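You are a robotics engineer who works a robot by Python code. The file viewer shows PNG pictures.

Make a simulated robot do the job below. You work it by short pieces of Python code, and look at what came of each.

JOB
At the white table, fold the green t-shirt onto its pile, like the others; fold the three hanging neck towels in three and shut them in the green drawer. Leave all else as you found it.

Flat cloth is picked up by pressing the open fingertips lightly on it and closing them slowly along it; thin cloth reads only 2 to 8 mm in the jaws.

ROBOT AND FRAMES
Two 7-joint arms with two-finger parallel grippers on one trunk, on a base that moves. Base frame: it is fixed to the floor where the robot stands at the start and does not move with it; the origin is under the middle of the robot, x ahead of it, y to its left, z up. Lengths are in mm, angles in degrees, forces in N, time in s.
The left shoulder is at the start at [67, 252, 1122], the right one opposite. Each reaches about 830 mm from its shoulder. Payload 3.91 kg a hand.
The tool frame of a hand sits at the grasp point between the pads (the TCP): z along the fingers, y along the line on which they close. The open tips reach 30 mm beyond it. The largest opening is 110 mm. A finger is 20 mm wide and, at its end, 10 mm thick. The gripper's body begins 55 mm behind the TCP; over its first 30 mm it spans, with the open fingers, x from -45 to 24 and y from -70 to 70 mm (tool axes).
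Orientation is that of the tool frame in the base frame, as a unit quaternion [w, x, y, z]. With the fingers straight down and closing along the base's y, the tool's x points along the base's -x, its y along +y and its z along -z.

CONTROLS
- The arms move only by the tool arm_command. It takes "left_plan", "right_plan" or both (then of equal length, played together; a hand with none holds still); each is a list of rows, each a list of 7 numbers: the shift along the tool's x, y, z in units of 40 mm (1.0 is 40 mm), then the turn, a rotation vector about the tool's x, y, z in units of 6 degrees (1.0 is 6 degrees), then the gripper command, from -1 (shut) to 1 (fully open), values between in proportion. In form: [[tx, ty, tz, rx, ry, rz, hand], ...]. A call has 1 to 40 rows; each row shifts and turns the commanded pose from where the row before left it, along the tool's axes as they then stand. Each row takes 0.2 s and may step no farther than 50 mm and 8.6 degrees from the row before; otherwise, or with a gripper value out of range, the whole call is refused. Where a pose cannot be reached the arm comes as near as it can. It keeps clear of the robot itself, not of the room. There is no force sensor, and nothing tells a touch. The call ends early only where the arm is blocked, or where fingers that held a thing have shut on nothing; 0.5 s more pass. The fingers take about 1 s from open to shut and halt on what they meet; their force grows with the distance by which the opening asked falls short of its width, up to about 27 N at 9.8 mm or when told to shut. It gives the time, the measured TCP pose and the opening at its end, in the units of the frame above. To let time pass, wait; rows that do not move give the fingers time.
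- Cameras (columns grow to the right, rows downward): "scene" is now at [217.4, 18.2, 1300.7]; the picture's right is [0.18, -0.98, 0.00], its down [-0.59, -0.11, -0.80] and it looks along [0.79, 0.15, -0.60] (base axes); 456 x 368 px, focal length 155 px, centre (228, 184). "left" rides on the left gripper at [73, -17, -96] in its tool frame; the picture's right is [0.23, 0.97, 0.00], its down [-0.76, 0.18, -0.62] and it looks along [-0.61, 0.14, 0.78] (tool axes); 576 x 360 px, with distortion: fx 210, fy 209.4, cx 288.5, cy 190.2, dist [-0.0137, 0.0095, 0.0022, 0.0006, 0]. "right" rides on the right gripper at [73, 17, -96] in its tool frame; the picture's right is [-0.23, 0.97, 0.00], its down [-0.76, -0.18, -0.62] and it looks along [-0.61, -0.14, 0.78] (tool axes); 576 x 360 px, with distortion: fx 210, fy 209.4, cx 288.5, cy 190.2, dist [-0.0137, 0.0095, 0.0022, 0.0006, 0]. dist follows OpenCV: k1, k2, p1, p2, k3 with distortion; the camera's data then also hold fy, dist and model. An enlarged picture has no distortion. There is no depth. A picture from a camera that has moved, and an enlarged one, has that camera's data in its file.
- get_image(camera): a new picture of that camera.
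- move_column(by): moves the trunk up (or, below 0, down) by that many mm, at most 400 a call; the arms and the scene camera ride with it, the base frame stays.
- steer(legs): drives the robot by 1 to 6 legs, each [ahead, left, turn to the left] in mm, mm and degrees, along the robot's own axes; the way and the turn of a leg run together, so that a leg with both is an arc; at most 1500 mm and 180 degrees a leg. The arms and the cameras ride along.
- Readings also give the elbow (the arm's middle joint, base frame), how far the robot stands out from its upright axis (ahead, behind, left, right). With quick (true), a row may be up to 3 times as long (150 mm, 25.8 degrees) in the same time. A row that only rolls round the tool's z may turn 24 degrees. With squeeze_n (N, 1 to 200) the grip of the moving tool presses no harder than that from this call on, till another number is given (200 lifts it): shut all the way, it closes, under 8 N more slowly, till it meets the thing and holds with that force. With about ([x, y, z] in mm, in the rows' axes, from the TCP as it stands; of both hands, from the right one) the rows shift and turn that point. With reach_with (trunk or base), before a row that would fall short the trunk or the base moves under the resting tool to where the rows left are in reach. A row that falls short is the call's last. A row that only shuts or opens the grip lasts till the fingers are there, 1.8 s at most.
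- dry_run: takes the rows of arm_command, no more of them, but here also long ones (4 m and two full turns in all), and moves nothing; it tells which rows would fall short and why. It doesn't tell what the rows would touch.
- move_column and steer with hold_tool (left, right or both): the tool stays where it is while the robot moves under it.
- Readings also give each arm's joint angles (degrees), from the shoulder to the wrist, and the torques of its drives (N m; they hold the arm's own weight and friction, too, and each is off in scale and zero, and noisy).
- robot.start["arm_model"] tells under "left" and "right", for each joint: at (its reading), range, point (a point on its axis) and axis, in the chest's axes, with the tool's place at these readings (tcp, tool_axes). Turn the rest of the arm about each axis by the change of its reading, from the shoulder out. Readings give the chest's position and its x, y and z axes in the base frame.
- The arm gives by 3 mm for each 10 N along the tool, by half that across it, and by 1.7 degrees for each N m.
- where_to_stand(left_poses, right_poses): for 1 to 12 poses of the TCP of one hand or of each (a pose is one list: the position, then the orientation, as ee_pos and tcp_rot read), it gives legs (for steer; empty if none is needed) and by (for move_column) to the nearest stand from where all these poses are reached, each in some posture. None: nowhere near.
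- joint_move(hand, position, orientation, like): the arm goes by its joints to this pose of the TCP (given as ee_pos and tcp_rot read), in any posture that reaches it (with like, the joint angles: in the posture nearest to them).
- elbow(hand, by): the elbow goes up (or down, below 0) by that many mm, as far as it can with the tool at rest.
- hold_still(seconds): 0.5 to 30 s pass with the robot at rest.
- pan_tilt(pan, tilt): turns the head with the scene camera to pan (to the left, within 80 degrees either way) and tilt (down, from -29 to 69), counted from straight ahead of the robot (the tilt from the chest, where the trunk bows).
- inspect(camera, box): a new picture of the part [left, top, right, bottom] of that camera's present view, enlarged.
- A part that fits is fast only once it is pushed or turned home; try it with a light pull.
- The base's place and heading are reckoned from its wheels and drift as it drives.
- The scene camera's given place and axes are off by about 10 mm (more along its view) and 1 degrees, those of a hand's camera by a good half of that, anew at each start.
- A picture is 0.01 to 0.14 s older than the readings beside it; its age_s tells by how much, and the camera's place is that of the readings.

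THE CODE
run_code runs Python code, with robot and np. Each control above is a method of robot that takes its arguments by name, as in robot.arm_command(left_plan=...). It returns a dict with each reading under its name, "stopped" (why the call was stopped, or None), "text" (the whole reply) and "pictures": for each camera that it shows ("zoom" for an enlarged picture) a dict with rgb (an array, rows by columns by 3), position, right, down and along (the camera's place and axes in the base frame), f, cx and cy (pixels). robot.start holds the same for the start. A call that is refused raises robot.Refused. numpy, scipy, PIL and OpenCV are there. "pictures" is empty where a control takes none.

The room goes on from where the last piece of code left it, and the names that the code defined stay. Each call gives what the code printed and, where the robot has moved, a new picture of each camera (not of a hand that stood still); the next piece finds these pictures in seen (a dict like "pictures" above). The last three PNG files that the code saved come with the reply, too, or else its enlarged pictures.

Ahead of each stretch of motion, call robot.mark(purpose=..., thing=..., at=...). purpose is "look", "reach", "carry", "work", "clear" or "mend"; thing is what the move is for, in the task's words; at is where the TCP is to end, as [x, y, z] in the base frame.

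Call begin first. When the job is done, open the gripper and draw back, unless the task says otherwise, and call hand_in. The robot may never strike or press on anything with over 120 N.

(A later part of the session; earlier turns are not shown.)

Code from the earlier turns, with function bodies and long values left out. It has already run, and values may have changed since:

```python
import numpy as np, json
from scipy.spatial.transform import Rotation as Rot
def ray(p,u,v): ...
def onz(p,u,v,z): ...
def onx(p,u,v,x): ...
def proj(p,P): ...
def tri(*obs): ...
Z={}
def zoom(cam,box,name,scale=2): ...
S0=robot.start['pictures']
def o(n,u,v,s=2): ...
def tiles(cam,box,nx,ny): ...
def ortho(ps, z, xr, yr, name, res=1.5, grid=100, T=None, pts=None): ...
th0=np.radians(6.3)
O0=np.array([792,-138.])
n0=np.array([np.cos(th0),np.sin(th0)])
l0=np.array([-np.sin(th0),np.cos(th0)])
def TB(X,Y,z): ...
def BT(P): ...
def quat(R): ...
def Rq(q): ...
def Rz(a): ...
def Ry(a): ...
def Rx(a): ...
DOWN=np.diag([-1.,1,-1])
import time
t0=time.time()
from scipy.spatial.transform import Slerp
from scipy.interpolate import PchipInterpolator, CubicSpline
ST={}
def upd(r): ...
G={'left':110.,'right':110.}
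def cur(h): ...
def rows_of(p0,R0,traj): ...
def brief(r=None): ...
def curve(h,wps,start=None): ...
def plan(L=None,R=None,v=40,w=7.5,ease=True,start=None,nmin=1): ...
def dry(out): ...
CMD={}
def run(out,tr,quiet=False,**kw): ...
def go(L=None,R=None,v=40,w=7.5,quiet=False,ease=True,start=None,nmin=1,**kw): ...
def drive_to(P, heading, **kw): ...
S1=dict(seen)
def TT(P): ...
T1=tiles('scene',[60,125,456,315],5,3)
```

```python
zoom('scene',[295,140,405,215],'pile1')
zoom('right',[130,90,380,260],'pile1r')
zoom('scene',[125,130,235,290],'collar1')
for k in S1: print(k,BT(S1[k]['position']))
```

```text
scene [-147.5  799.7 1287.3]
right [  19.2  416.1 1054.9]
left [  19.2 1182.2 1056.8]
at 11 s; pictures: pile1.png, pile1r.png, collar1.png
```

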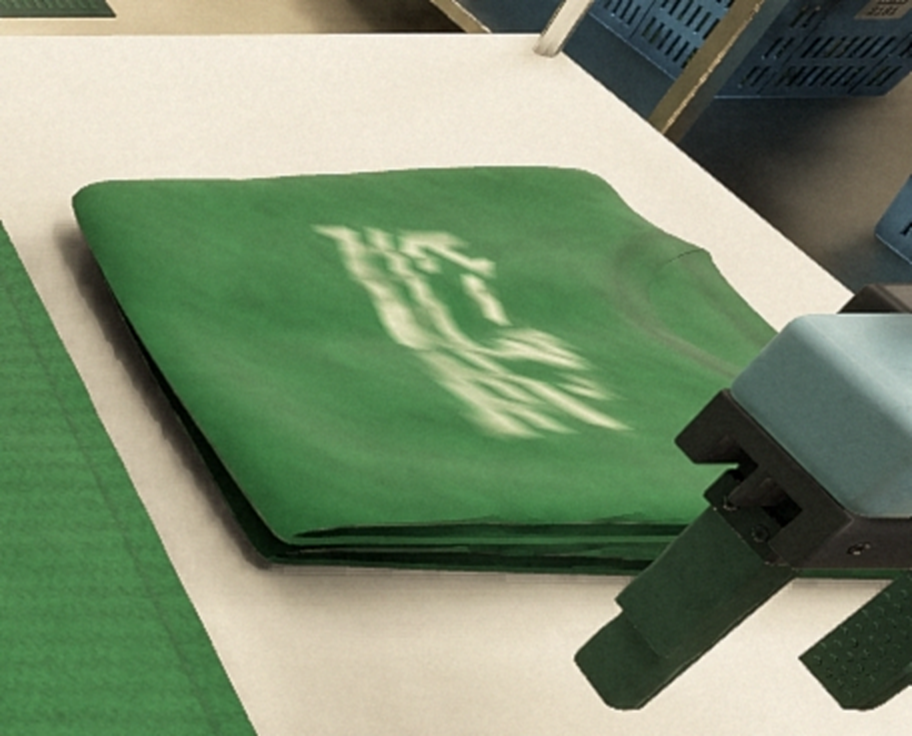

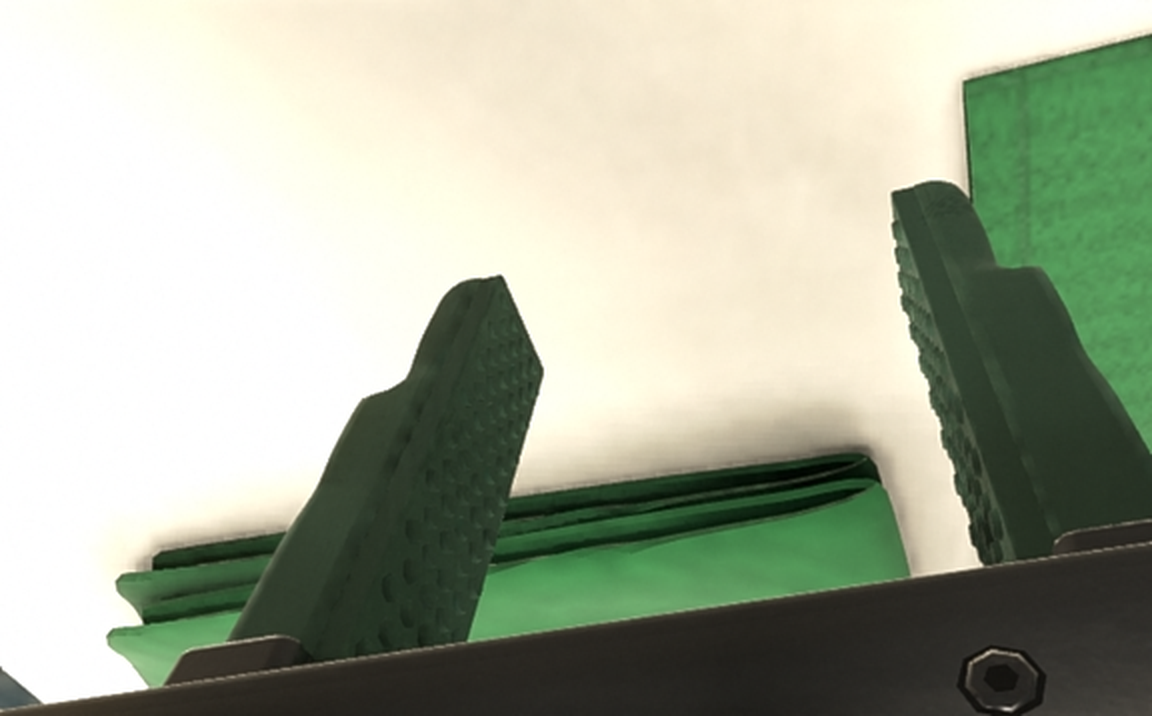

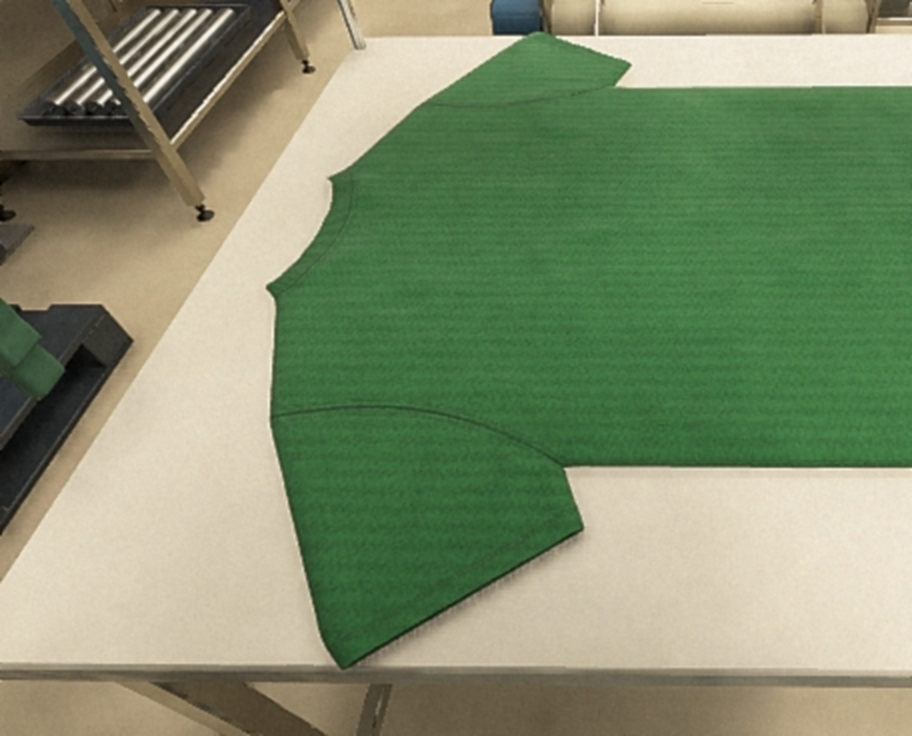

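```python
from scipy.optimize import least_squares
def adj(p,c,drift=None):
    # c: rotation (deg) and shift (mm) in camera axes
    B=np.array([p['right'],p['down'],p['along']],float).T
    u,s,vt=np.linalg.svd(B);B=u@vt
    B2=B@Rot.from_rotvec(np.radians(c[:3])).as_matrix(); pos=np.array(p['position'])+B@c[3:6]
    if drift is not None:
        Rd=Rz(drift[2]); B2=Rd@B2; pos=Rd@pos+np.array([drift[0],drift[1],0])
    q=dict(p); q.update(position=pos,right=B2[:,0],down=B2[:,1],along=B2[:,2]); return q
def oo(p,X,Y,z=800):
    uv=proj(p,TB(X,Y,z))[0]; return (p,uv[0],uv[1])
def ow(p,x,y,z=800):
    uv=proj(p,[x,y,z])[0]; return (p,uv[0],uv[1])
s1=lambda u,v: oo(S1['scene'],860-1.5*v,1400-1.5*u)
s0=lambda u,v: ow(S0['scene'],1700-1.5*v,1250-1.5*u)
l1=lambda u,v: oo(S1['left'],860-1.2*v,1400-1.2*u)
r1=lambda u,v: oo(S1['right'],860-1.2*v,900-1.2*u)
# name: (plane, [(cam,stand,obs)])
PT={
'hemN':('c',[('scene',1,s1(632,500)),('scene',0,o('drawer',163,71)),('right',1,o('pile1r',964,80))]),
'hemF':('c',[('scene',1,s1(637,156)),('scene',0,o('pile',153,121))]),
'colN':('c',[('scene',1,o('collar1',267,287)),('left',1,l1(194,480))]),
'colF':('c',[('scene',1,o('collar1',329,178))]),
'shN':('c',[('scene',1,o('collar1',272,416)),('left',1,l1(243,592))]),
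'shF':('c',[('scene',1,o('collar1',424,104)),('scene',0,s0(139,290))]),
'pitF':('c',[('scene',1,o('collar1',616,87)),('scene',0,o('shirt',580,140))]),
'pitN':('c',[('scene',1,o('collar1',565,465))]),
'slF1':('c',[('scene',1,o('collar1',539,33)),('scene',0,o('shirt',543,104))]),
'slF2':('c',[('scene',1,o('collar1',632,64)),('scene',0,o('shirt',603,126))]),
'slN1':('c',[('scene',1,o('collar1',343,666)),('left',0,o('l2',812,400))]),
'slN2':('c',[('scene',1,o('collar1',583,527))]),
'postR':('t',[('scene',1,o('pile1',546,53)),('scene',0,o('pile',825,84))]),
'postL':('t',[('scene',1,o('collar1',359,48)),('scene',0,o('shirt',386,109))]),
'tFR':('t',[('scene',0,o('drawer',778,212))]),
'tFL':('t',[('scene',1,s1(104,587))]),
'tBL':('t',[('scene',1,s1(107,73))]),
'tBR':('t',[('scene',0,o('pile',841,70))]),
'pileColF':(None,[('scene',1,o('pile1',708,251)),('scene',0,o('pile',748,213))]),
'pileColN':(None,[('right',1,o('pile1r',108,634)),('scene',0,o('pile',780,335))]),
'pileNL':(None,[('scene',1,o('pile1',290,542)),('scene',0,o('pile',97,373)),('right',1,o('pile1r',874,484))]),
'pileNLb':(None,[('scene',1,o('pile1',272,562)),('scene',0,o('pile',108,404)),('right',1,o('pile1r',865,458))]),
'pileFL':(None,[('scene',1,o('pile1',82,188)),('scene',0,o('pile',180,150))]),
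'pileFR':(None,[('scene',1,o('pile1',592,172)),('scene',0,o('pile',684,152))]),
'pileHemN':(None,[('right',1,o('pile1r',156,552)),('scene',0,o('pile',695,436))]),
'dBR':(None,[('scene',0,o('drawer',664,330)),('right',0,o('r1',288,387)),('left',0,o('l1',251,183))]),
'dBL':(None,[('scene',0,o('drawer',119,301)),('left',0,o('l1',1050,253))]),
'dTR':(None,[('scene',0,o('drawer',683,239)),('left',0,o('l1',77,313))]),
'lab':(None,[('scene',0,o('drawer',285,262)),('right',0,o('r1',1091,291)),('left',0,o('l1',769,296))]),
'hb':(None,[('scene',0,o('drawer',292,290)),('right',0,o('r1',1008,252)),('left',0,o('l1',777,258))]),
'foot':(None,[('scene',0,o('drawer',610,690)),('right',0,o('r1',163,66)),('left',0,(S0['left'],178.5,105.5))]),
'footL':(None,[('scene',0,(S0['scene'],115,261)),('left',0,(S0['left'],414.5,133.5))]),
}
# table edge observations: (edge, cam, stand, obs)
ED=[('F','scene',0,o('drawer',0,179)),('F','right',0,o('r1',900,506)),('F','right',0,o('r1',1150,464)),('F','left',0,o('l1',10,362)),('F','left',0,o('l2',1140,414)),
('F','scene',1,s1(800,590)),('F','right',1,r1(700,732)),('F','right',1,r1(470,731.5)),('R','right',1,r1(746,500)),('R','right',1,r1(745,660)),('L','left',1,l1(137,450)),('L','left',1,l1(134,700)),
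('B','scene',1,o('pile1',300,35)),('B','scene',1,s1(500,70)),('B','scene',0,o('pile',100,54))]
names=list(PT); ci={'scene':0,'left':1,'right':2}
def unpack(x): return x[:18].reshape(3,6),x[18:21],x[21:27],x[27:].reshape(-1,3)
def resid(x):
    C,dr,tb,P=unpack(x); h,th,F,Bk,Rr,Lf=tb; n=np.array([np.cos(np.radians(th)),np.sin(np.radians(th)),0]); l=np.array([-n[1],n[0],0])
    out=[]
    def cam(c,s,p): return adj(p,C[ci[c]],dr if s==0 else None)
    for k,X in zip(names,P):
        pl,ob=PT[k]
        for c,s,(p,u,v) in ob:
            q=cam(c,s,p); oo_,d=ray(q,u,v); e=X-oo_; dist=np.linalg.norm(e)
            out+=list(np.cross(e,d)/(dist*0.0015+(3 if k.startswith('pile') else 1)))
        if pl: out.append((X[2]-h-(4 if pl=='c' else 0))/1.)
        if k[0]=='t' and len(k)==3: out+=[(X@n-(F if k[1]=='F' else Bk))/1,(X@l-(Lf if k[2]=='L' else Rr))/1]
        if k.startswith('foot'): out.append((X[2]-10)/8)
    for e,c,s,(p,u,v) in ED:
        X=onz(cam(c,s,p),u,v,h); out.append({'F':X@n-F,'B':X@n-Bk,'R':X@l-Rr,'L':X@l-Lf}[e]/2)
    out+=list(C[0]/[0.7,0.7,0.7,7,7,10])+list(C[1]/[.5,.5,.5,4,4,5])+list(C[2]/[.5,.5,.5,4,4,5])+list(dr/[15,15,1])
    return np.array(out)
P0=[]
for k in names:
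    pl,ob=PT[k]; P0.append(onz(*ob[0][2],810) if pl else tri(*[a[2] for a in ob])[0])
x0=np.r_[np.zeros(21),[810,6.3,750,1510,-220,1010],np.ravel(P0)]
sol=least_squares(resid,x0,loss='soft_l1',x_scale='jac',max_nfev=40)
C,dr,tb,P=unpack(sol.x); print(np.round(C,2).tolist(),dr,tb,'cost',sol.cost, len(sol.fun))
print('size',tb[3]-tb[2],tb[5]-tb[4])
for k,X in zip(names,P): print(k,BT(X))
cov=np.linalg.inv(sol.jac.T@sol.jac); print('sd h',np.sqrt(cov[21,21]))
```

```text
[[-0.09, -0.5, 0.22, 4.38, 2.78, 14.82], [0.16, 0.06, -0.5, -0.29, 1.77, -1.68], [0.04, -0.46, -0.26, 0.41, -1.01, 0.21]] [-14.1  -8.7  -0.1] [ 798.8    6.1  751.8 1507.9 -222.3 1017. ] cost 14.104071781337893 256
size 756.1497186937501 1239.367720895729
hemN [109.9 464.6 802.7]
hemF [603.6 462.1 803. ]
colN [ 283.9 1167.7  802.8]
colF [ 437.6 1165.9  802.8]
shN [ 150.7 1108.2  803. ]
shF [ 573.1 1101.   802.8]
pitF [609.8 875.6 802.6]
pitN [112.1 881.3 802.8]
slF1 [741.6 989.1 802.8]
slF2 [660.4 860.1 802.9]
slN1 [-16.5 998.1 802.9]
slN2 [ 66.7 863.9 802.8]
postR [706.3   9.3 798.9]
postL [ 714.  1224.2  798.8]
tFR [-21.   -1.1 798.9]
tFL [ -16.2 1238.   798.7]
tBL [ 739.9 1235.   798.8]
tBR [734.9  -4.3 798.8]
pileColF [446.9  84.6 821.2]
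pileColN [259.8  85.9 818.7]
pileNL [232.2 421.2 826.7]
pileNLb [236.5 419.2 807. ]
pileFL [497.  424.6 830.6]
pileFR [508.  119.2 832.3]
pileHemN [227.8 125.  803.6]
dBR [-20.5  59.2 674.1]
dBL [-19.6 483.4 674.8]
dTR [-17.3  58.8 767.3]
lab [-22.6 346.9 729.2]
hb [-25.1 342.5 703.2]
foot [14.2 30.   8.4]
footL [  17.9 1204.2   11.2]
sd h 3.8935674270297036
at 11 s; pictures: none, as the robot has not moved
```

```python
CAL={k:C[i].copy() for k,i in ci.items()}
AM=robot.start['arm_model']
def fk(h,q):
    m=AM[h]; R=np.eye(3); t=np.zeros(3); pts=[];axs=[]
    for i in range(7):
        a=R@np.array(m['axis'][i]); p=R@np.array(m['point'][i])+t; a=a/np.linalg.norm(a)
        pts.append(p);axs.append(a)
        Q=Rot.from_rotvec(a*np.radians(q[i]-m['at'][i])).as_matrix()
        R=Q@R; t=Q@(t-p)+p
    return R@np.array(m['tcp'])+t, R@np.array(m['tool_axes']).T, np.array(pts),np.array(axs)
def fkw(h,q=None):
    q=ST[h+'_joint angles'] if q is None else q
    p,R,pts,axs=fk(h,q); A=np.array(ST['chest axes']).T; c=np.array(ST['chest position'])
    return A@p+c,A@R,pts@A.T+c,axs@A.T
print(fkw('left')[0],ST['left_ee_pos'],fkw('right')[0],ST['right_ee_pos'])
def jac(h):
    p,R,pts,axs=fkw(h); return np.cross(axs,(p-pts)/1000)
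def force(h,tau0):
    J=jac(h); d=np.array(ST[h+'_joint torques'])-tau0; wgt=np.array([1,1,1,1.5,3,3,3.])
    return -np.linalg.lstsq(J*wgt[:,None],d*wgt,rcond=None)[0]
def RB(x,y,z):
    X,Y,a=ST['robot x, y, heading']; return Rz(a)@np.array([x,y,z])+[X,Y,0]
def ORI(yaw=0,tilt=0,roll=0): 
    # tilt>0: fingers point forward(away from the robot); yaw about the vertical
    return Rz(np.degrees(th0)+yaw)@Ry(-tilt)@Rx(roll)@DOWN
def reach(h,poses):
    p,R=cur(h); rows=rows_of(p,R,[(np.array(a),b,60) for a,b in poses])
    return robot.dry_run(**{h+'_plan':rows})
print(BT(ST['robot x, y, heading'][:2]))
for x in (340,300,260,220):
    r=reach('left',[(RB(x,200,830),ORI())]); print(x,r['text'])
for x in (660,680,700,720):
    r=reach('left',[(RB(x,200,840),ORI())]); print(x,r['text'])
```

```text
[ 750.4 1065.   960.3] [750.6, 1064.7, 960.3] [839.  269.3 960.6] [838.8, 269.5, 960.2]
[-359.3  800.3]
340 every row is in reach
300 every row is in reach
260 left hand would fall short: row 1 (row 1: joint 4 at its end (1 is at the shoulder); short by 85.0 mm and 0.0 degrees; the last pose is in reach with the trunk moved by 50.0 mm; with reach_with the robot looks for a place from which the rows are in reach)
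220 left hand would fall short: row 1 (row 1: joint 4 at its end (1 is at the shoulder); short by 138.0 mm and 0.0 degrees; the last pose is in reach with the trunk moved by 100.0 mm; with reach_with the robot looks for a place from which the rows are in reach)
660 every row is in reach
680 every row is in reach
700 every row is in reach
720 left hand would fall short: row 1 (row 1: joint 7 at its end (1 is at the shoulder); short by 23.0 mm and 0.0 degrees; the last pose is in reach with the trunk moved by -100.0 mm; with reach_with the robot looks for a place from which the rows are in reach)
at 11 s; pictures: scene
```

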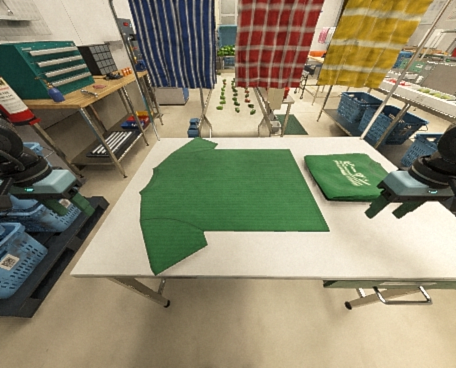

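```python
ZT=799.
def arc(X0,X1,Y0,Y1,h,z0,z1,n,R0,R1=None):
    out=[]; sl=Slerp([0,1],Rot.from_matrix([R0,R0 if R1 is None else R1]))
    for i in range(1,n+1):
        ph=np.pi*i/n; s=(1-np.cos(ph))/2
        out.append((TB(X0+(X1-X0)*s,Y0+(Y1-Y0)*s,z0+(z1-z0)*s+h*np.sin(ph)),sl(s).as_matrix()))
    return out
def dry2(Lp,Rp,bX=None,bY=None):
    b=BT(ST['robot x, y, heading'][:2]); off=np.zeros(3)
    if bX is not None: off=TB(b[0],b[1],0)-TB(bX,bY,0)
    kw={}
    for h,pp in(('left',Lp),('right',Rp)):
        if pp: kw[h+'_plan']=rows_of(*cur(h),[(w[0]+off,w[1],60) for w in pp])
    return robot.dry_run(**kw)['text']
for bX,bY in((-300,780),(-310,740),(-290,740),(-320,780)):
    Lp=[(TB(10,986,900),ORI(10)),(TB(10,986,829),ORI(10))]+arc(10,420,986,986,175,829,843,12,ORI(10),ORI(15,10))
    Rp=[(TB(124,495,900),ORI()),(TB(124,495,829),ORI())]+arc(124,305,520,520,85,829,843,12,ORI())
    print(bX,bY,dry2(Lp,Rp,bX,bY))
```

```text
-300 780 left hand would fall short: row 1 (row 1: joint 4 at its end (1 is at the shoulder); short by 13.0 mm and 1.0 degrees; another posture of the arm reaches the last pose; with reach_with the robot looks for a place from which the rows are in reach)
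-310 740 every row is in reach
-290 740 left hand would fall short: row 1, 2, 3 (row 1: joint 4 at its end (1 is at the shoulder); short by 31.0 mm and 1.0 degrees; another posture of the arm reaches the last pose; with reach_with the robot looks for a place from which the rows are in reach)
-320 780 left hand would fall short: row 14 (row 14: the arm is stretched; short by 23.0 mm and 0.0 degrees; the last pose is in reach with the trunk moved by -50.0 mm; with reach_with the robot looks for a place from which the rows are in reach)
at 11 s; pictures: scene
```

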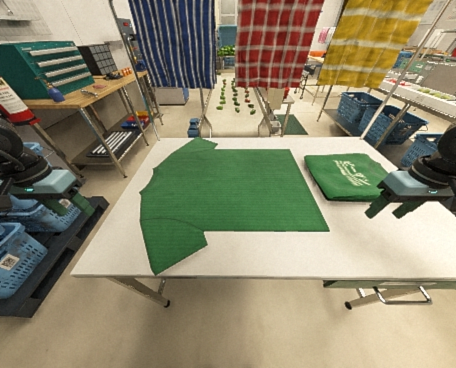

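```python
robot.mark(purpose='reach',thing='green t-shirt (near sleeve and hem corner)',at=list(map(float,TB(10,986,829))))
drive_to(TB(-313,760,0),6.3)
print(BT(ST['robot x, y, heading'][:2]))
out,tr=plan(L=[(TB(25,1030,900),ORI(8),54),(TB(10,986,855),ORI(10),50)],R=[(TB(126,470,900),ORI(),54),(TB(124,495,855),ORI(),50)],v=35)
print(dry(out))
if 'every row' in dry(out): run(out,tr)
```

```text
leg [ 46.3 -40.3] 0.0 -> [400.1, 581.6, 6.2] None
[-310.6  758.3]
every row is in reach
left err [-0.5 -0.4 -0.5] ang 0.3
right err [-0.2  0.1 -0.2] ang 0.3
left [693.2 842.7 854.5] w 51.3 q [  84.8   58.9  -72.3  141.6 -109.3   95.6  -91.2] tau [ 7.7  3.6  4.2  2.8 -0.1 -0.1 -0.1] elb [ 575.  1128.  1022.9]
right [860.7 367.7 854.8] w 51.3 q [ 82.7  54.7 -61.5 119.   71.9 -98.   58.1] tau [12.2  4.5  6.4  1.4  0.1  0.2  0.1] elb [ 702.1  105.  1011. ]
t 14.4 base [400.3, 581.4, 6.2] chest [446.5, 588.2, 1132.4] stopped None
at 14 s; pictures: scene, right, left
```

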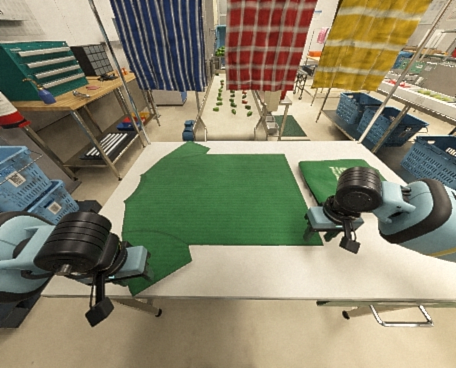

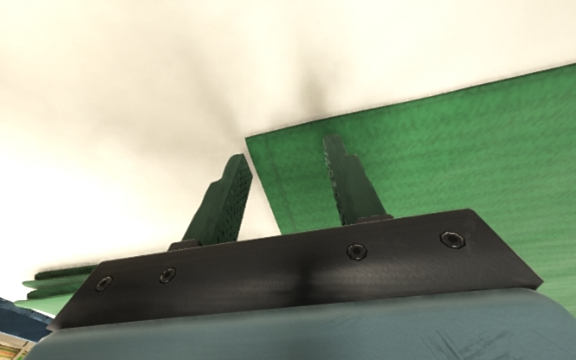

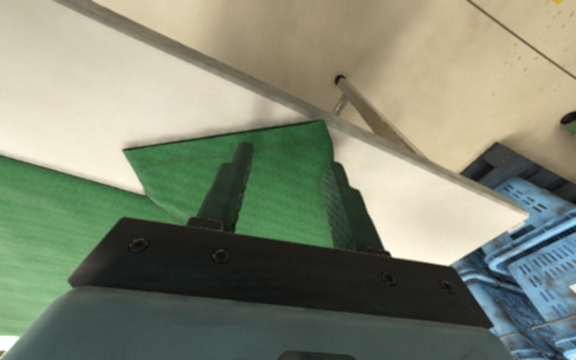

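```python
def cal(cam,p): return adj(p,CAL[cam])
def tp(cam,u,v,z=802,p=None): return BT(onz(cal(cam,p or seen[cam]),u,v,z))
S2=dict(seen)
print('hem',tp('right',245,138),tp('right',570,65),tp('right',285,232))
print('sleeve',tp('left',324,120),tp('left',123,150),tp('left',146,195),tp('left',334,160))
print(BT(tri((cal('right',S2['right']),245,138),(cal('right',Z['pile1r']),)+o('pile1r',964,80)[1:])[0]))
def footprint(h,pos=None,R=None,w=None):
    p,Rr=cur(h); p=p if pos is None else pos; R=Rr if R is None else R; w=ST[h+'_gripper_width'] if w is None else w
    return [BT(p+R@np.array([a,s*(w/2+b),30])) for s in(-1,1) for a in(-10,10) for b in(0,10)]
def view(cam,xr,yr,name,z=802,res=0.5,grid=50,pts=None,p=None):
    if p is None: p=[robot.get_image(camera=cam)['pictures'][cam]]
    return ortho([cal(cam,q) for q in p],z,xr,yr,name,res=res,grid=grid,T=TT,pts=pts)
_=view('left',(-50,200),(830,1150),'vl',pts=footprint('left'))
_=view('right',(50,280),(380,700),'vr',pts=footprint('right'))
```

```text
hem [109.1 463.7 802. ] [109.2 668.3 802. ] [220.2 466.9 802. ]
sleeve [ -18.  1000.1  802. ] [ 67.7 863.4 802. ] [111.8 880.9 802. ] [   8.1 1024.1  802. ]
[108.9 464.2 803.5]
at 14 s; pictures: vl.png, vr.png
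```

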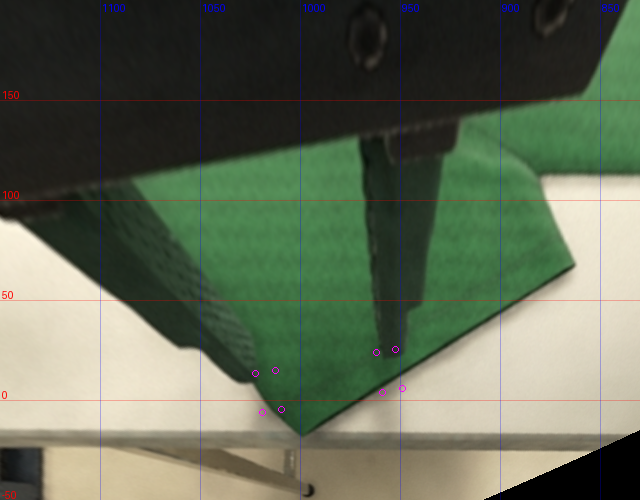

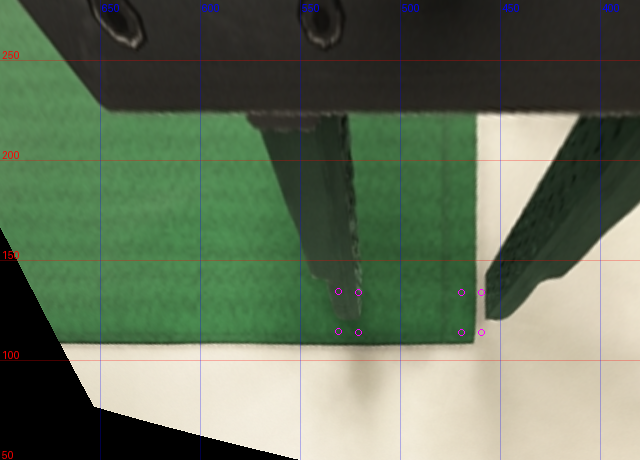

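```python
go(L=[(TB(15,989,838),ORI(10),50)],R=[(TB(123,499,838),ORI(),50)],v=10,quiet=True)
tau0={h:np.array(ST[h+'_joint torques']) for h in('left','right')}
print(cur('left')[0],cur('right')[0])
zc={'left':838.,'right':838.}; done={'left':False,'right':False}
def step_down(dz):
    kw={}
    for h,d in dz.items():
        R=cur(h)[1]; t=R.T@np.array([0,0,-d])/40
        kw[h+'_plan']=[[float(t[0]),float(t[1]),float(t[2]),0,0,0,G[h]/55-1]]
    return upd(robot.arm_command(**kw))
for i in range(7):
    dz={h:2. for h in zc if not done[h]}
    if not dz: break
    r=step_down(dz)
    for h in dz:
        zc[h]-=2; F=force(h,tau0[h]); print(h,zc[h],cur(h)[0][2],'F',F,r['stopped'])
        if F[2]>5 or cur(h)[0][2]-zc[h]>2: done[h]=True
```

```text
[698.4 847.2 838.2] [859.5 372.  838.3]
left 836.0 836.6 F [ 1.2  0.1 -1.9] None
right 836.0 836.0 F [ 0.1  0.2 -0.7] None
left 834.0 834.7 F [ 1.3 -0.2 -2.4] None
right 834.0 834.8 F [ 0.3  0.  -0.7] None
left 832.0 833.4 F [ 1.3 -0.3 -0.2] None
right 832.0 833.8 F [-0.  -0.2  1.3] None
left 830.0 833.1 F [1.1 0.1 2.3] None
right 830.0 833.6 F [-0.   0.   4.6] None
at 19 s; pictures: scene, right, left
```

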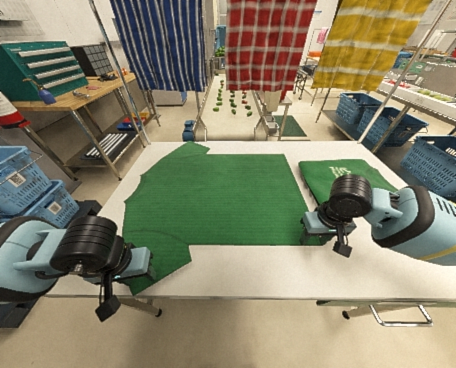

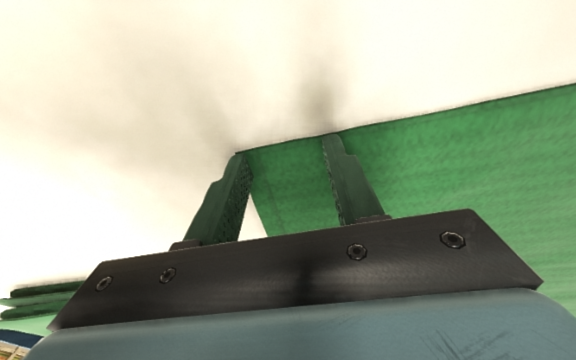

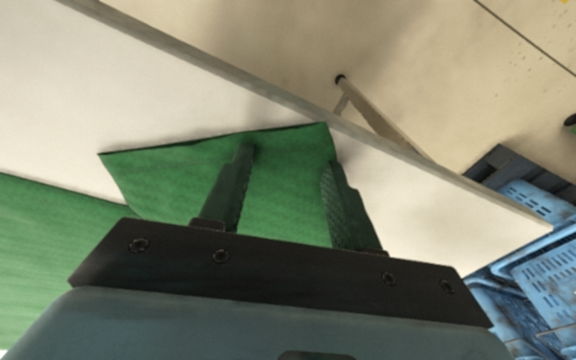

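```python
def pinch(shifts,w0=None,steps=(0.86,0.72,0.58,0.44,0.30,0.,0.,0.),quiet=False):
    # shifts: hand -> world shift (mm) spread over the closing
    kw={}
    for h,s in shifts.items():
        R=cur(h)[1]; rows=[]; prev=1.
        for f in steps:
            t=R.T@np.array(s,float)*(prev-f)/40; prev=f
            rows.append([float(t[0]),float(t[1]),float(t[2]),0,0,0,G[h]*f/55-1])
        kw[h+'_plan']=rows
    r=upd(robot.arm_command(**kw))
    for h in shifts: G[h]=0.
    if not quiet: brief()
    return r
def TV(X,Y,z=0): return TB(X,Y,z)-TB(0,0,0)
robot.mark(purpose='work',thing='green t-shirt: fold the near side in',at=list(map(float,TB(420,989,845))))
pinch({'left':TV(0,0,0),'right':TV(0,20,0)})
for h in('left','right'): print(h,force(h,tau0[h]),BT(cur(h)[0]))
zoom('left',[170,80,410,230],'gl',1);zoom('right',[170,80,410,230],'gr',1)
```

```text
left [698.7 846.9 833.2] w 6.5 q [  82.4   59.1  -73.7  138.9 -112.5   93.3  -93.4] tau [ 6.4  4.2  3.2  1.9 -0.2  0.2 -0.1] elb [ 570.1 1128.1 1015.9]
right [857.2 391.  833.6] w 5.7 q [ 81.   50.8 -63.2 118.   68.5 -97.4  60.1] tau [10.2  4.7  4.6  1.6  0.5  0.3 -0. ] elb [710. 121. 995.]
t 21.1 base [400.4, 581.4, 6.2] chest [446.1, 588.1, 1132.2] stopped None
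left [ 0.8 -2.   2.7] [ 15.3 989.2 833.2]
right [ 0.8 -1.6  5.8] [122.9 518.7 833.6]
at 21 s; pictures: scene, right, left, gl.png, gr.png
```

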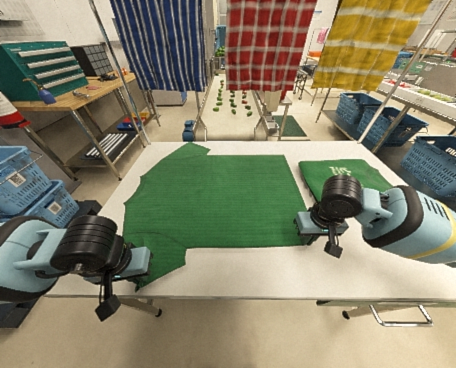

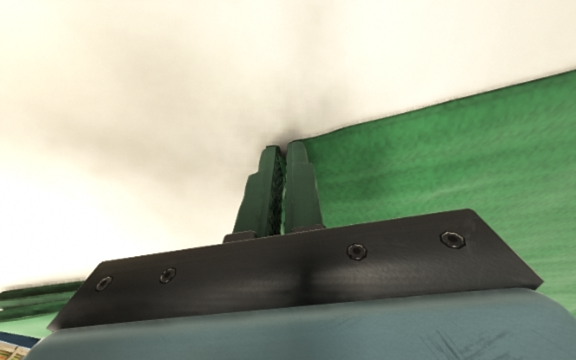

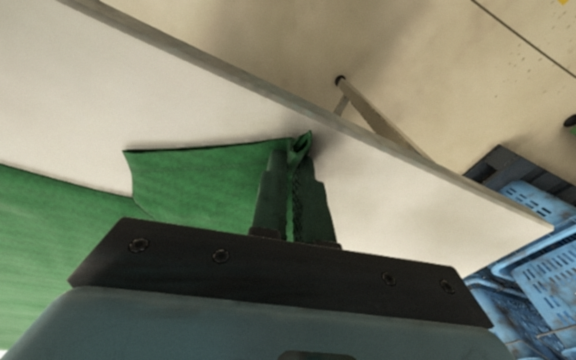

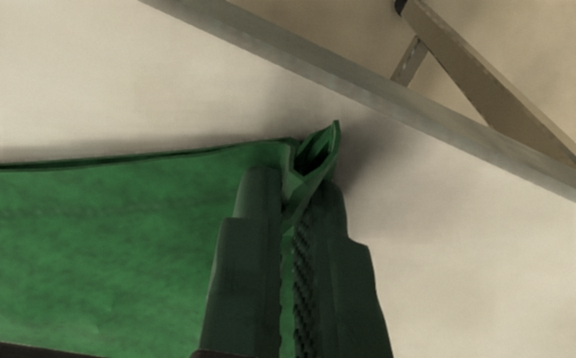

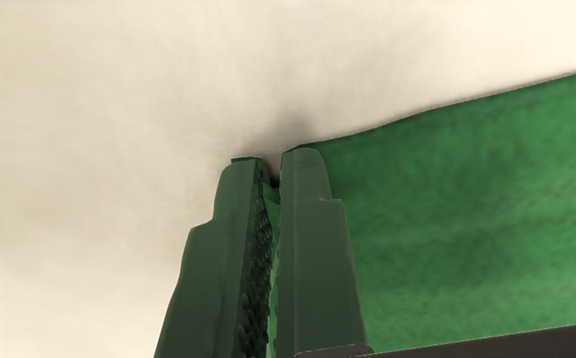

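```python
st={h:(np.r_[cur(h)[0][:2],830.],cur(h)[1]) for h in('left','right')}
Lp=arc(15,400,989,987,165,833,852,14,ORI(10),ORI(15,14))
Rp=arc(123,294,519,517,78,833,850,14,ORI())
out,tr=plan(L=Lp,R=Rp,v=30,start=st)
d=dry(out); print(len(out['left']),d)
if 'every row' in d:
    run(out,tr)
    T=tiles('scene',[100,130,340,300],3,2)
    _=view('scene',(-40,780),(380,1260),'top',res=1.1,grid=100,p=T)
```

```text
20 every row is in reach
left err [-0.2  0.1  2.3] ang 0.4
right err [-0.1  0.8 -0.2] ang 0.4
left [1081.1  887.   854.3] w 4.1 q [ 106.7   19.4  -82.    48.4 -111.1   76.1 -134.9] tau [16.7 -0.2  4.3  1.2 -0.3 -0.1 -0.1] elb [ 743.8  958.  1065. ]
right [1027.4  408.9  849.8] w 3.8 q [ 95.7  32.1 -66.4  74.   69.2 -95.3  37.3] tau [18.3  3.   7.1  1.5  0.2 -0.1 -0.1] elb [ 785.9  218.1 1022.9]
t 25.6 base [400.3, 581.4, 6.2] chest [446.2, 588.3, 1133.2] stopped None
at 26 s; pictures: scene, right, left, top.png
```

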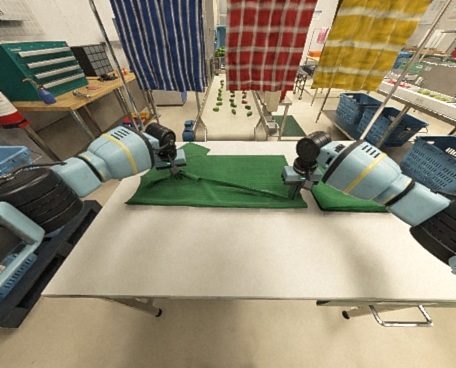

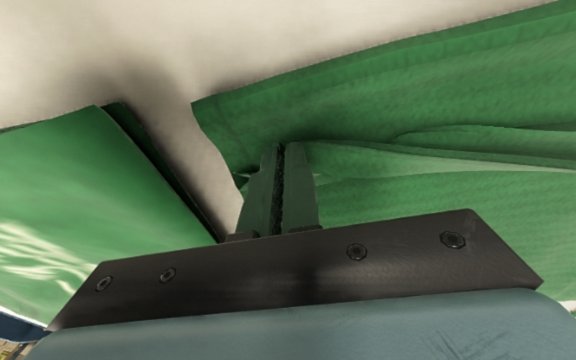

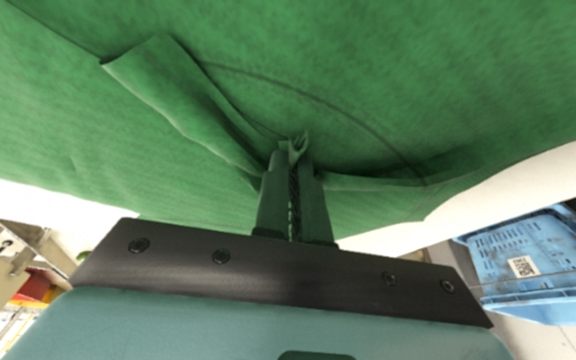

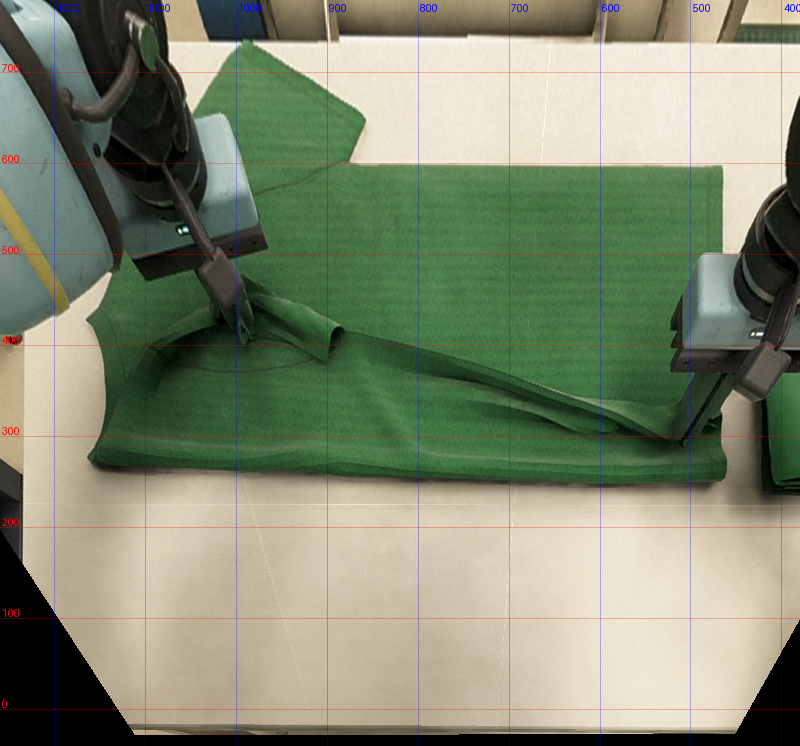

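```python
zoom('scene',[115,140,225,225],'a');zoom('scene',[225,145,335,225],'b')
for bX in(-310,-250,-200,-160):
  for tl in (-15,-30,-45):
    Lp=[(TB(200,987,960),ORI(15,tl*0.6)),(TB(300,987,920),ORI(15,tl)),(TB(400,987,850),ORI(15,tl))]
    Rp=[(TB(215,517,900),ORI(0,tl*0.6)),(TB(260,517,880),ORI(0,tl)),(TB(300,517,850),ORI(0,tl))]
    print(bX,tl,dry2(Lp,None,bX,758)[:150],'|||',dry2(None,Rp,bX,758)[:150])
```

```text
-310 -15 left hand would fall short: row 3 (row 3: the arm is stretched; short by 64.0 mm and 0.0 degrees; no clear posture reaches the last pose from here; it ||| every row is in reach
-310 -30 left hand would fall short: row 3 (row 3: joint 6 at its end (1 is at the shoulder); short by 117.0 mm and 0.0 degrees; no clear posture reaches the l ||| right hand would fall short: row 3 (row 3: the arm is stretched; short by 8.0 mm and 0.0 degrees; the last pose is in reach with the trunk moved by -5
-310 -45 left hand would fall short: row 2, 3 (row 2: joint 6 at its end (1 is at the shoulder); short by 31.0 mm and 5.0 degrees; no clear posture reaches the ||| right hand would fall short: row 2, 3 (row 2: joint 6 at its end (1 is at the shoulder); short by 6.0 mm and 2.0 degrees; no clear posture reaches the
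-250 -15 every row is in reach ||| every row is in reach
-250 -30 left hand would fall short: row 3 (row 3: the arm is stretched; short by 49.0 mm and 0.0 degrees; no clear posture reaches the last pose from here; it ||| every row is in reach
-250 -45 left hand would fall short: row 3 (row 3: joint 3, 6 at its end (1 is at the shoulder); short by 99.0 mm and 0.0 degrees; no clear posture reaches the ||| every row is in reach
-200 -15 every row is in reach ||| every row is in reach
-200 -30 every row is in reach ||| every row is in reach
-200 -45 left hand would fall short: row 3 (row 3: joint 6 at its end (1 is at the shoulder); short by 45.0 mm and 0.0 degrees; no clear posture reaches the la ||| every row is in reach
-160 -15 every row is in reach ||| every row is in reach
-160 -30 every row is in reach ||| every row is in reach
-160 -45 every row is in reach ||| every row is in reach
at 26 s; pictures: scene, a.png, b.png
```

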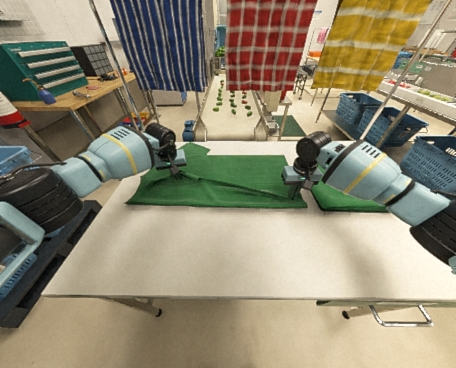

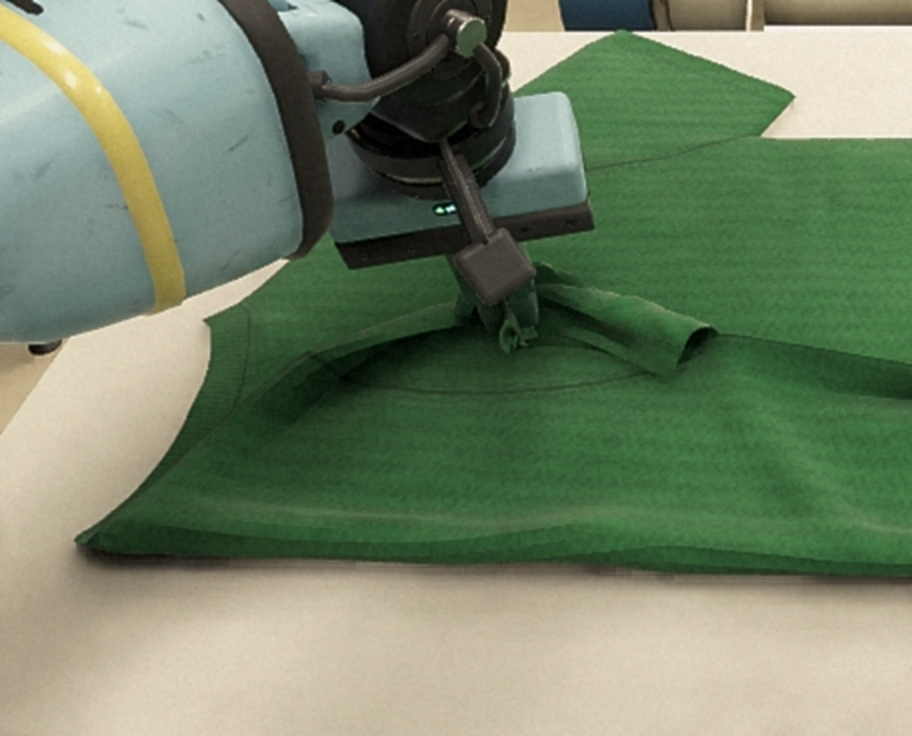

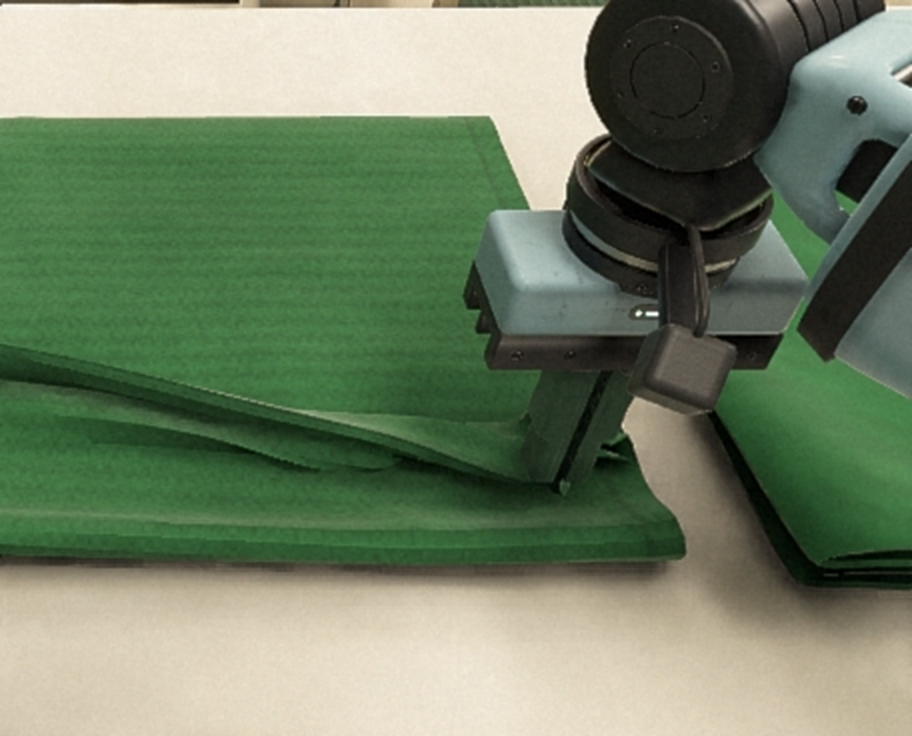

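```python
def tipp(X,Y,h,R):
    # TCP pose for a fingertip centre at table coords X,Y and height h over the table
    return (TB(X,Y,ZT+h)-R@np.array([0,0,30.]),R)
Lp=[tipp(310,987,140,ORI(15,0)),tipp(215,987,218,ORI(15,-5)),tipp(160,987,160,ORI(15,-5))]
Rp=[tipp(262,517,64,ORI(0,0)),tipp(215,517,103,ORI(0,-5)),tipp(172,517,52,ORI(0,-5))]
L2=[tipp(215,987,168,ORI(15,-20)),tipp(300,987,88,ORI(15,-30)),tipp(374,987,16,ORI(15,-30))]
R2=[tipp(215,517,60,ORI(0,-20)),tipp(243,517,38,ORI(0,-30)),tipp(266,517,16,ORI(0,-30))]
for bX in(-230,-200): print(bX,dry2(Lp+L2,Rp+R2,bX,758))
```

```text
-230 left hand would fall short: row 6 (row 6: the arm is stretched; short by 17.0 mm and 0.0 degrees; the last pose is in reach with the trunk moved by -50.0 mm; with reach_with the robot looks for a place from which the rows are in reach)
-200 every row is in reach
at 26 s; pictures: scene
```

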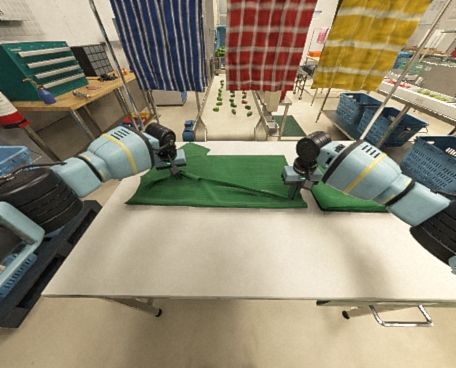

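```python
robot.mark(purpose='mend',thing='green t-shirt: near crease too far in, lay the flap again',at=list(map(float,Lp[-1][0])))
drive_to(TB(-192,758,0),6.2,hold_tool='both'); brief()
out,tr=plan(L=Lp,R=Rp,v=28)
d=dry(out); print(len(out['left']),d)
if 'every row' in d:
    run(out,tr)
    T=tiles('scene',[80,130,360,320],3,2)
    _=view('scene',(-40,780),(380,1260),'top',res=1.1,grid=100,p=T)
```

```text
leg [118.4   0.2] 0.0 -> [519.9, 596.1, 6.1] None
left [1080.9  886.7  854.5] w 4.1 q [ 103.5   38.7  -83.3   91.  -114.5   82.6 -112.1] tau [13.7  1.1  5.9  1.1 -0.5 -0.1 -0.1] elb [ 802.  1067.  1057.1]
right [1026.9  408.2  849.4] w 3.8 q [ 88.8  47.  -66.5 106.8  71.9 -96.7  54.9] tau [14.2  4.1  6.7  1.1  0.2 -0.1  0. ] elb [ 854.2  154.  1012.9]
t 28.6 base [519.9, 596.1, 6.1] chest [564.2, 601.4, 1132.3] stopped None
14 every row is in reach
left err [-0.6 -0.9  0.4] ang 0.2
right err [-0.3  0.3 -0.4] ang 0.2
left [844.6 860.6 989.3] w 4.1 q [119.   57.7 -79.3 133.  -76.7  98.1 -88.5] tau [ 9.6 -0.3  4.9 -0.9  0.   0.  -0.1] elb [ 725.9 1140.  1131. ]
right [908.5 395.3 880.5] w 3.8 q [ 92.9  58.3 -71.9 130.6  82.5 -97.3  70.4] tau [11.3  4.3  6.5  0.6  0.4  0.1 -0.1] elb [ 822.   106.8 1046.1]
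t 31.7 base [519.9, 596.1, 6.1] chest [564.0, 601.4, 1131.8] stopped None
at 32 s; pictures: scene, right, left, top.png
```

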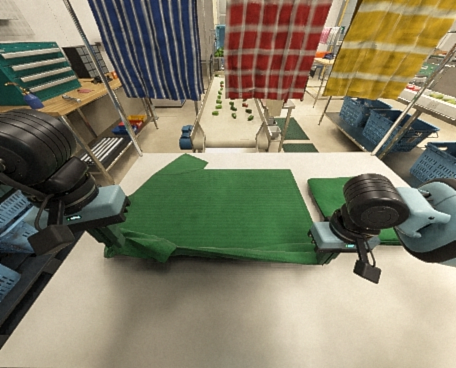

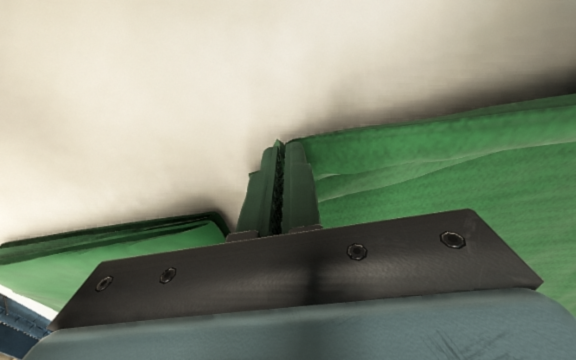

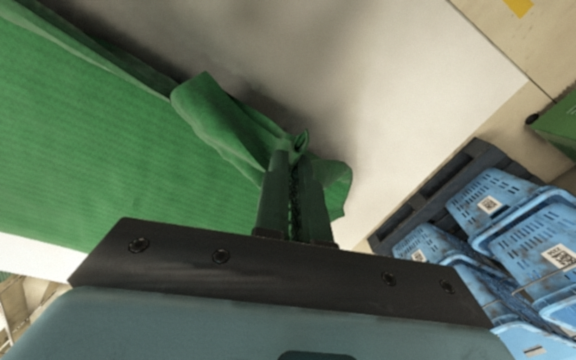

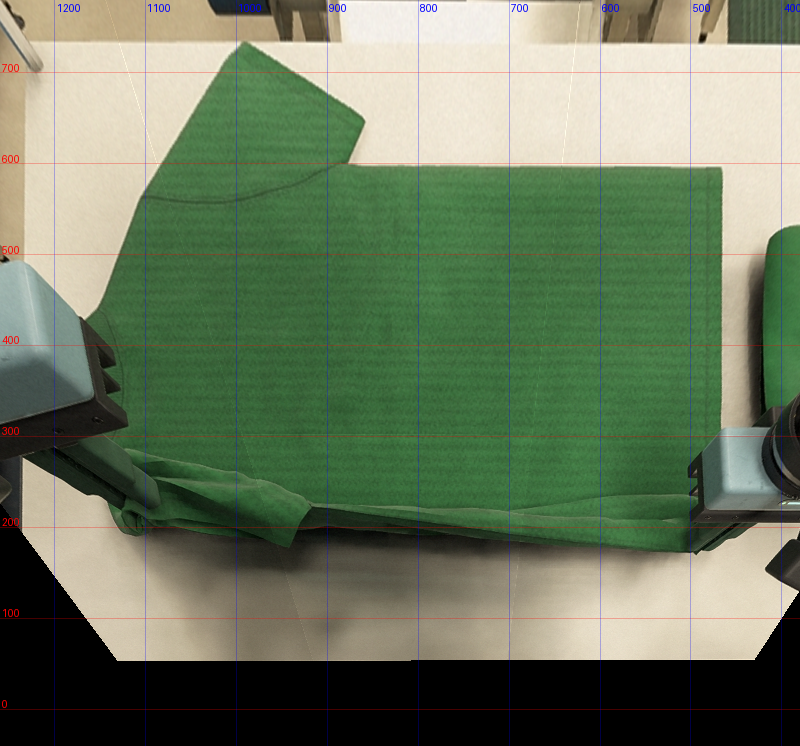

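```python
robot.mark(purpose='work',thing='green t-shirt: fold the near side in',at=list(map(float,TB(380,987,845))))
L2=[tipp(212,987,164,ORI(12,-18)),tipp(290,987,90,ORI(10,-32)),tipp(364,987,17,ORI(10,-35))]
R2=[tipp(210,517,58,ORI(0,-18)),tipp(234,517,38,ORI(0,-32)),tipp(256,517,17,ORI(0,-38))]
out,tr=plan(L=L2,R=R2,v=25,w=6)
d=dry(out); print(len(out['left']),d)
def topview(box=[80,130,360,320],xr=(-40,780),yr=(380,1260),z=802,res=1.1,nx=3,ny=2,name='top',pts=None):
    T=tiles('scene',box,nx,ny); Z[name]=T
    return view('scene',xr,yr,name,z=z,res=res,grid=100,p=T,pts=pts)
if 'every row' in d:
    run(out,tr); _=topview()
```

```text
13 every row is in reach
left err [ 0.3 -0.   0.7] ang 0.3
right err [0.4 0.  1.4] ang 0.2
left [1062.3  887.8  841.3] w 4.1 q [ 107.3   16.2  -93.2   34.2  -73.7  108.8 -150.4] tau [15.9  0.   2.4 -0.4 -0.3  0.1 -0.1] elb [ 867.  953. 1061.]
right [1008.5  406.   841. ] w 3.8 q [ 105.    36.   -92.2   77.4  107.6 -106.5   43.5] tau [17.3  3.3  6.7  0.1  0.2 -0.1 -0. ] elb [ 904.9  212.9 1057.1]
t 35.8 base [519.9, 596.1, 6.1] chest [563.4, 601.4, 1132.3] stopped None
at 36 s; pictures: scene, right, left, top.png
```

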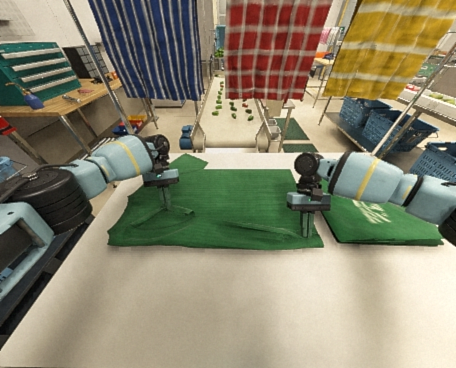

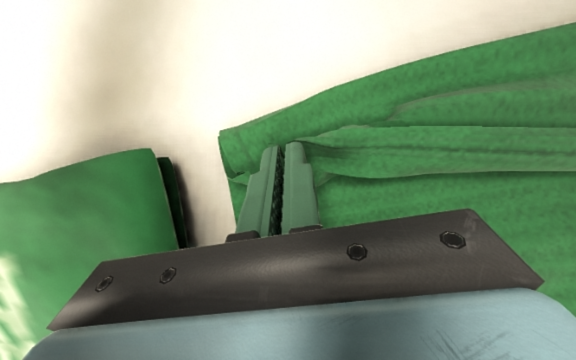

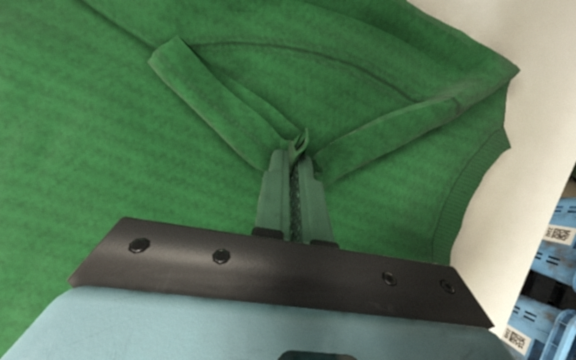

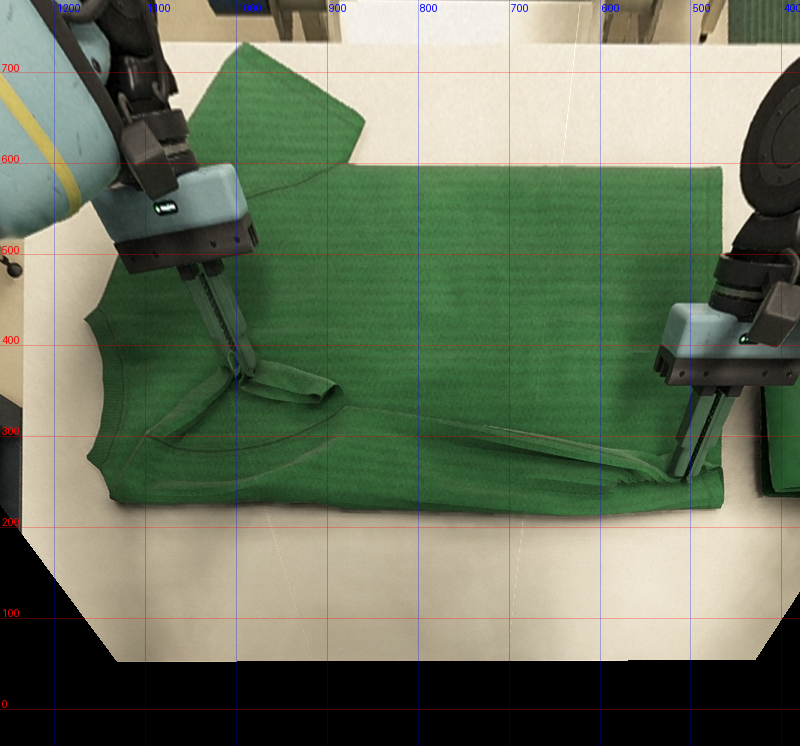

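```python
L3=[tipp(380,987,15,ORI(10,-30))+(0,),tipp(392,987,15,ORI(10,-27))+(34,)]
R3=[tipp(272,514,15,ORI(0,-38))+(0,),tipp(284,510,15,ORI(0,-38))+(34,)]
out,tr=plan(L=L3,R=R3,v=7,w=3,ease=False)
d=dry(out); print(len(out['left']),d)
if 'every row' in d:
    run(out,tr); _=topview()
    zoom('left',[100,0,500,250],'gl',1);zoom('right',[150,40,480,250],'gr',1)
```

```text
5 every row is in reach
left err [ 0.3 -0.2 -0.5] ang 0.3
right err [-0.3  0.1 -0.4] ang 0.2
left [1086.7  889.7  840.2] w 33.8 q [ 108.6   15.8  -93.8   34.5  -77.   102.7 -151. ] tau [16.9  0.3  3.   0.4 -0.   0.2 -0. ] elb [ 868.8  950.9 1068. ]
right [1036.4  402.2  837.2] w 34.0 q [ 106.4   32.4  -94.5   68.2  107.5 -107.    37.6] tau [19.   3.2  6.4  0.1  0.2 -0.1 -0. ] elb [ 914.9  232.9 1061.1]
t 37.5 base [519.9, 596.1, 6.1] chest [563.7, 601.6, 1132.5] stopped None
at 38 s; pictures: scene, right, left, top.png, gl.png, gr.png
```

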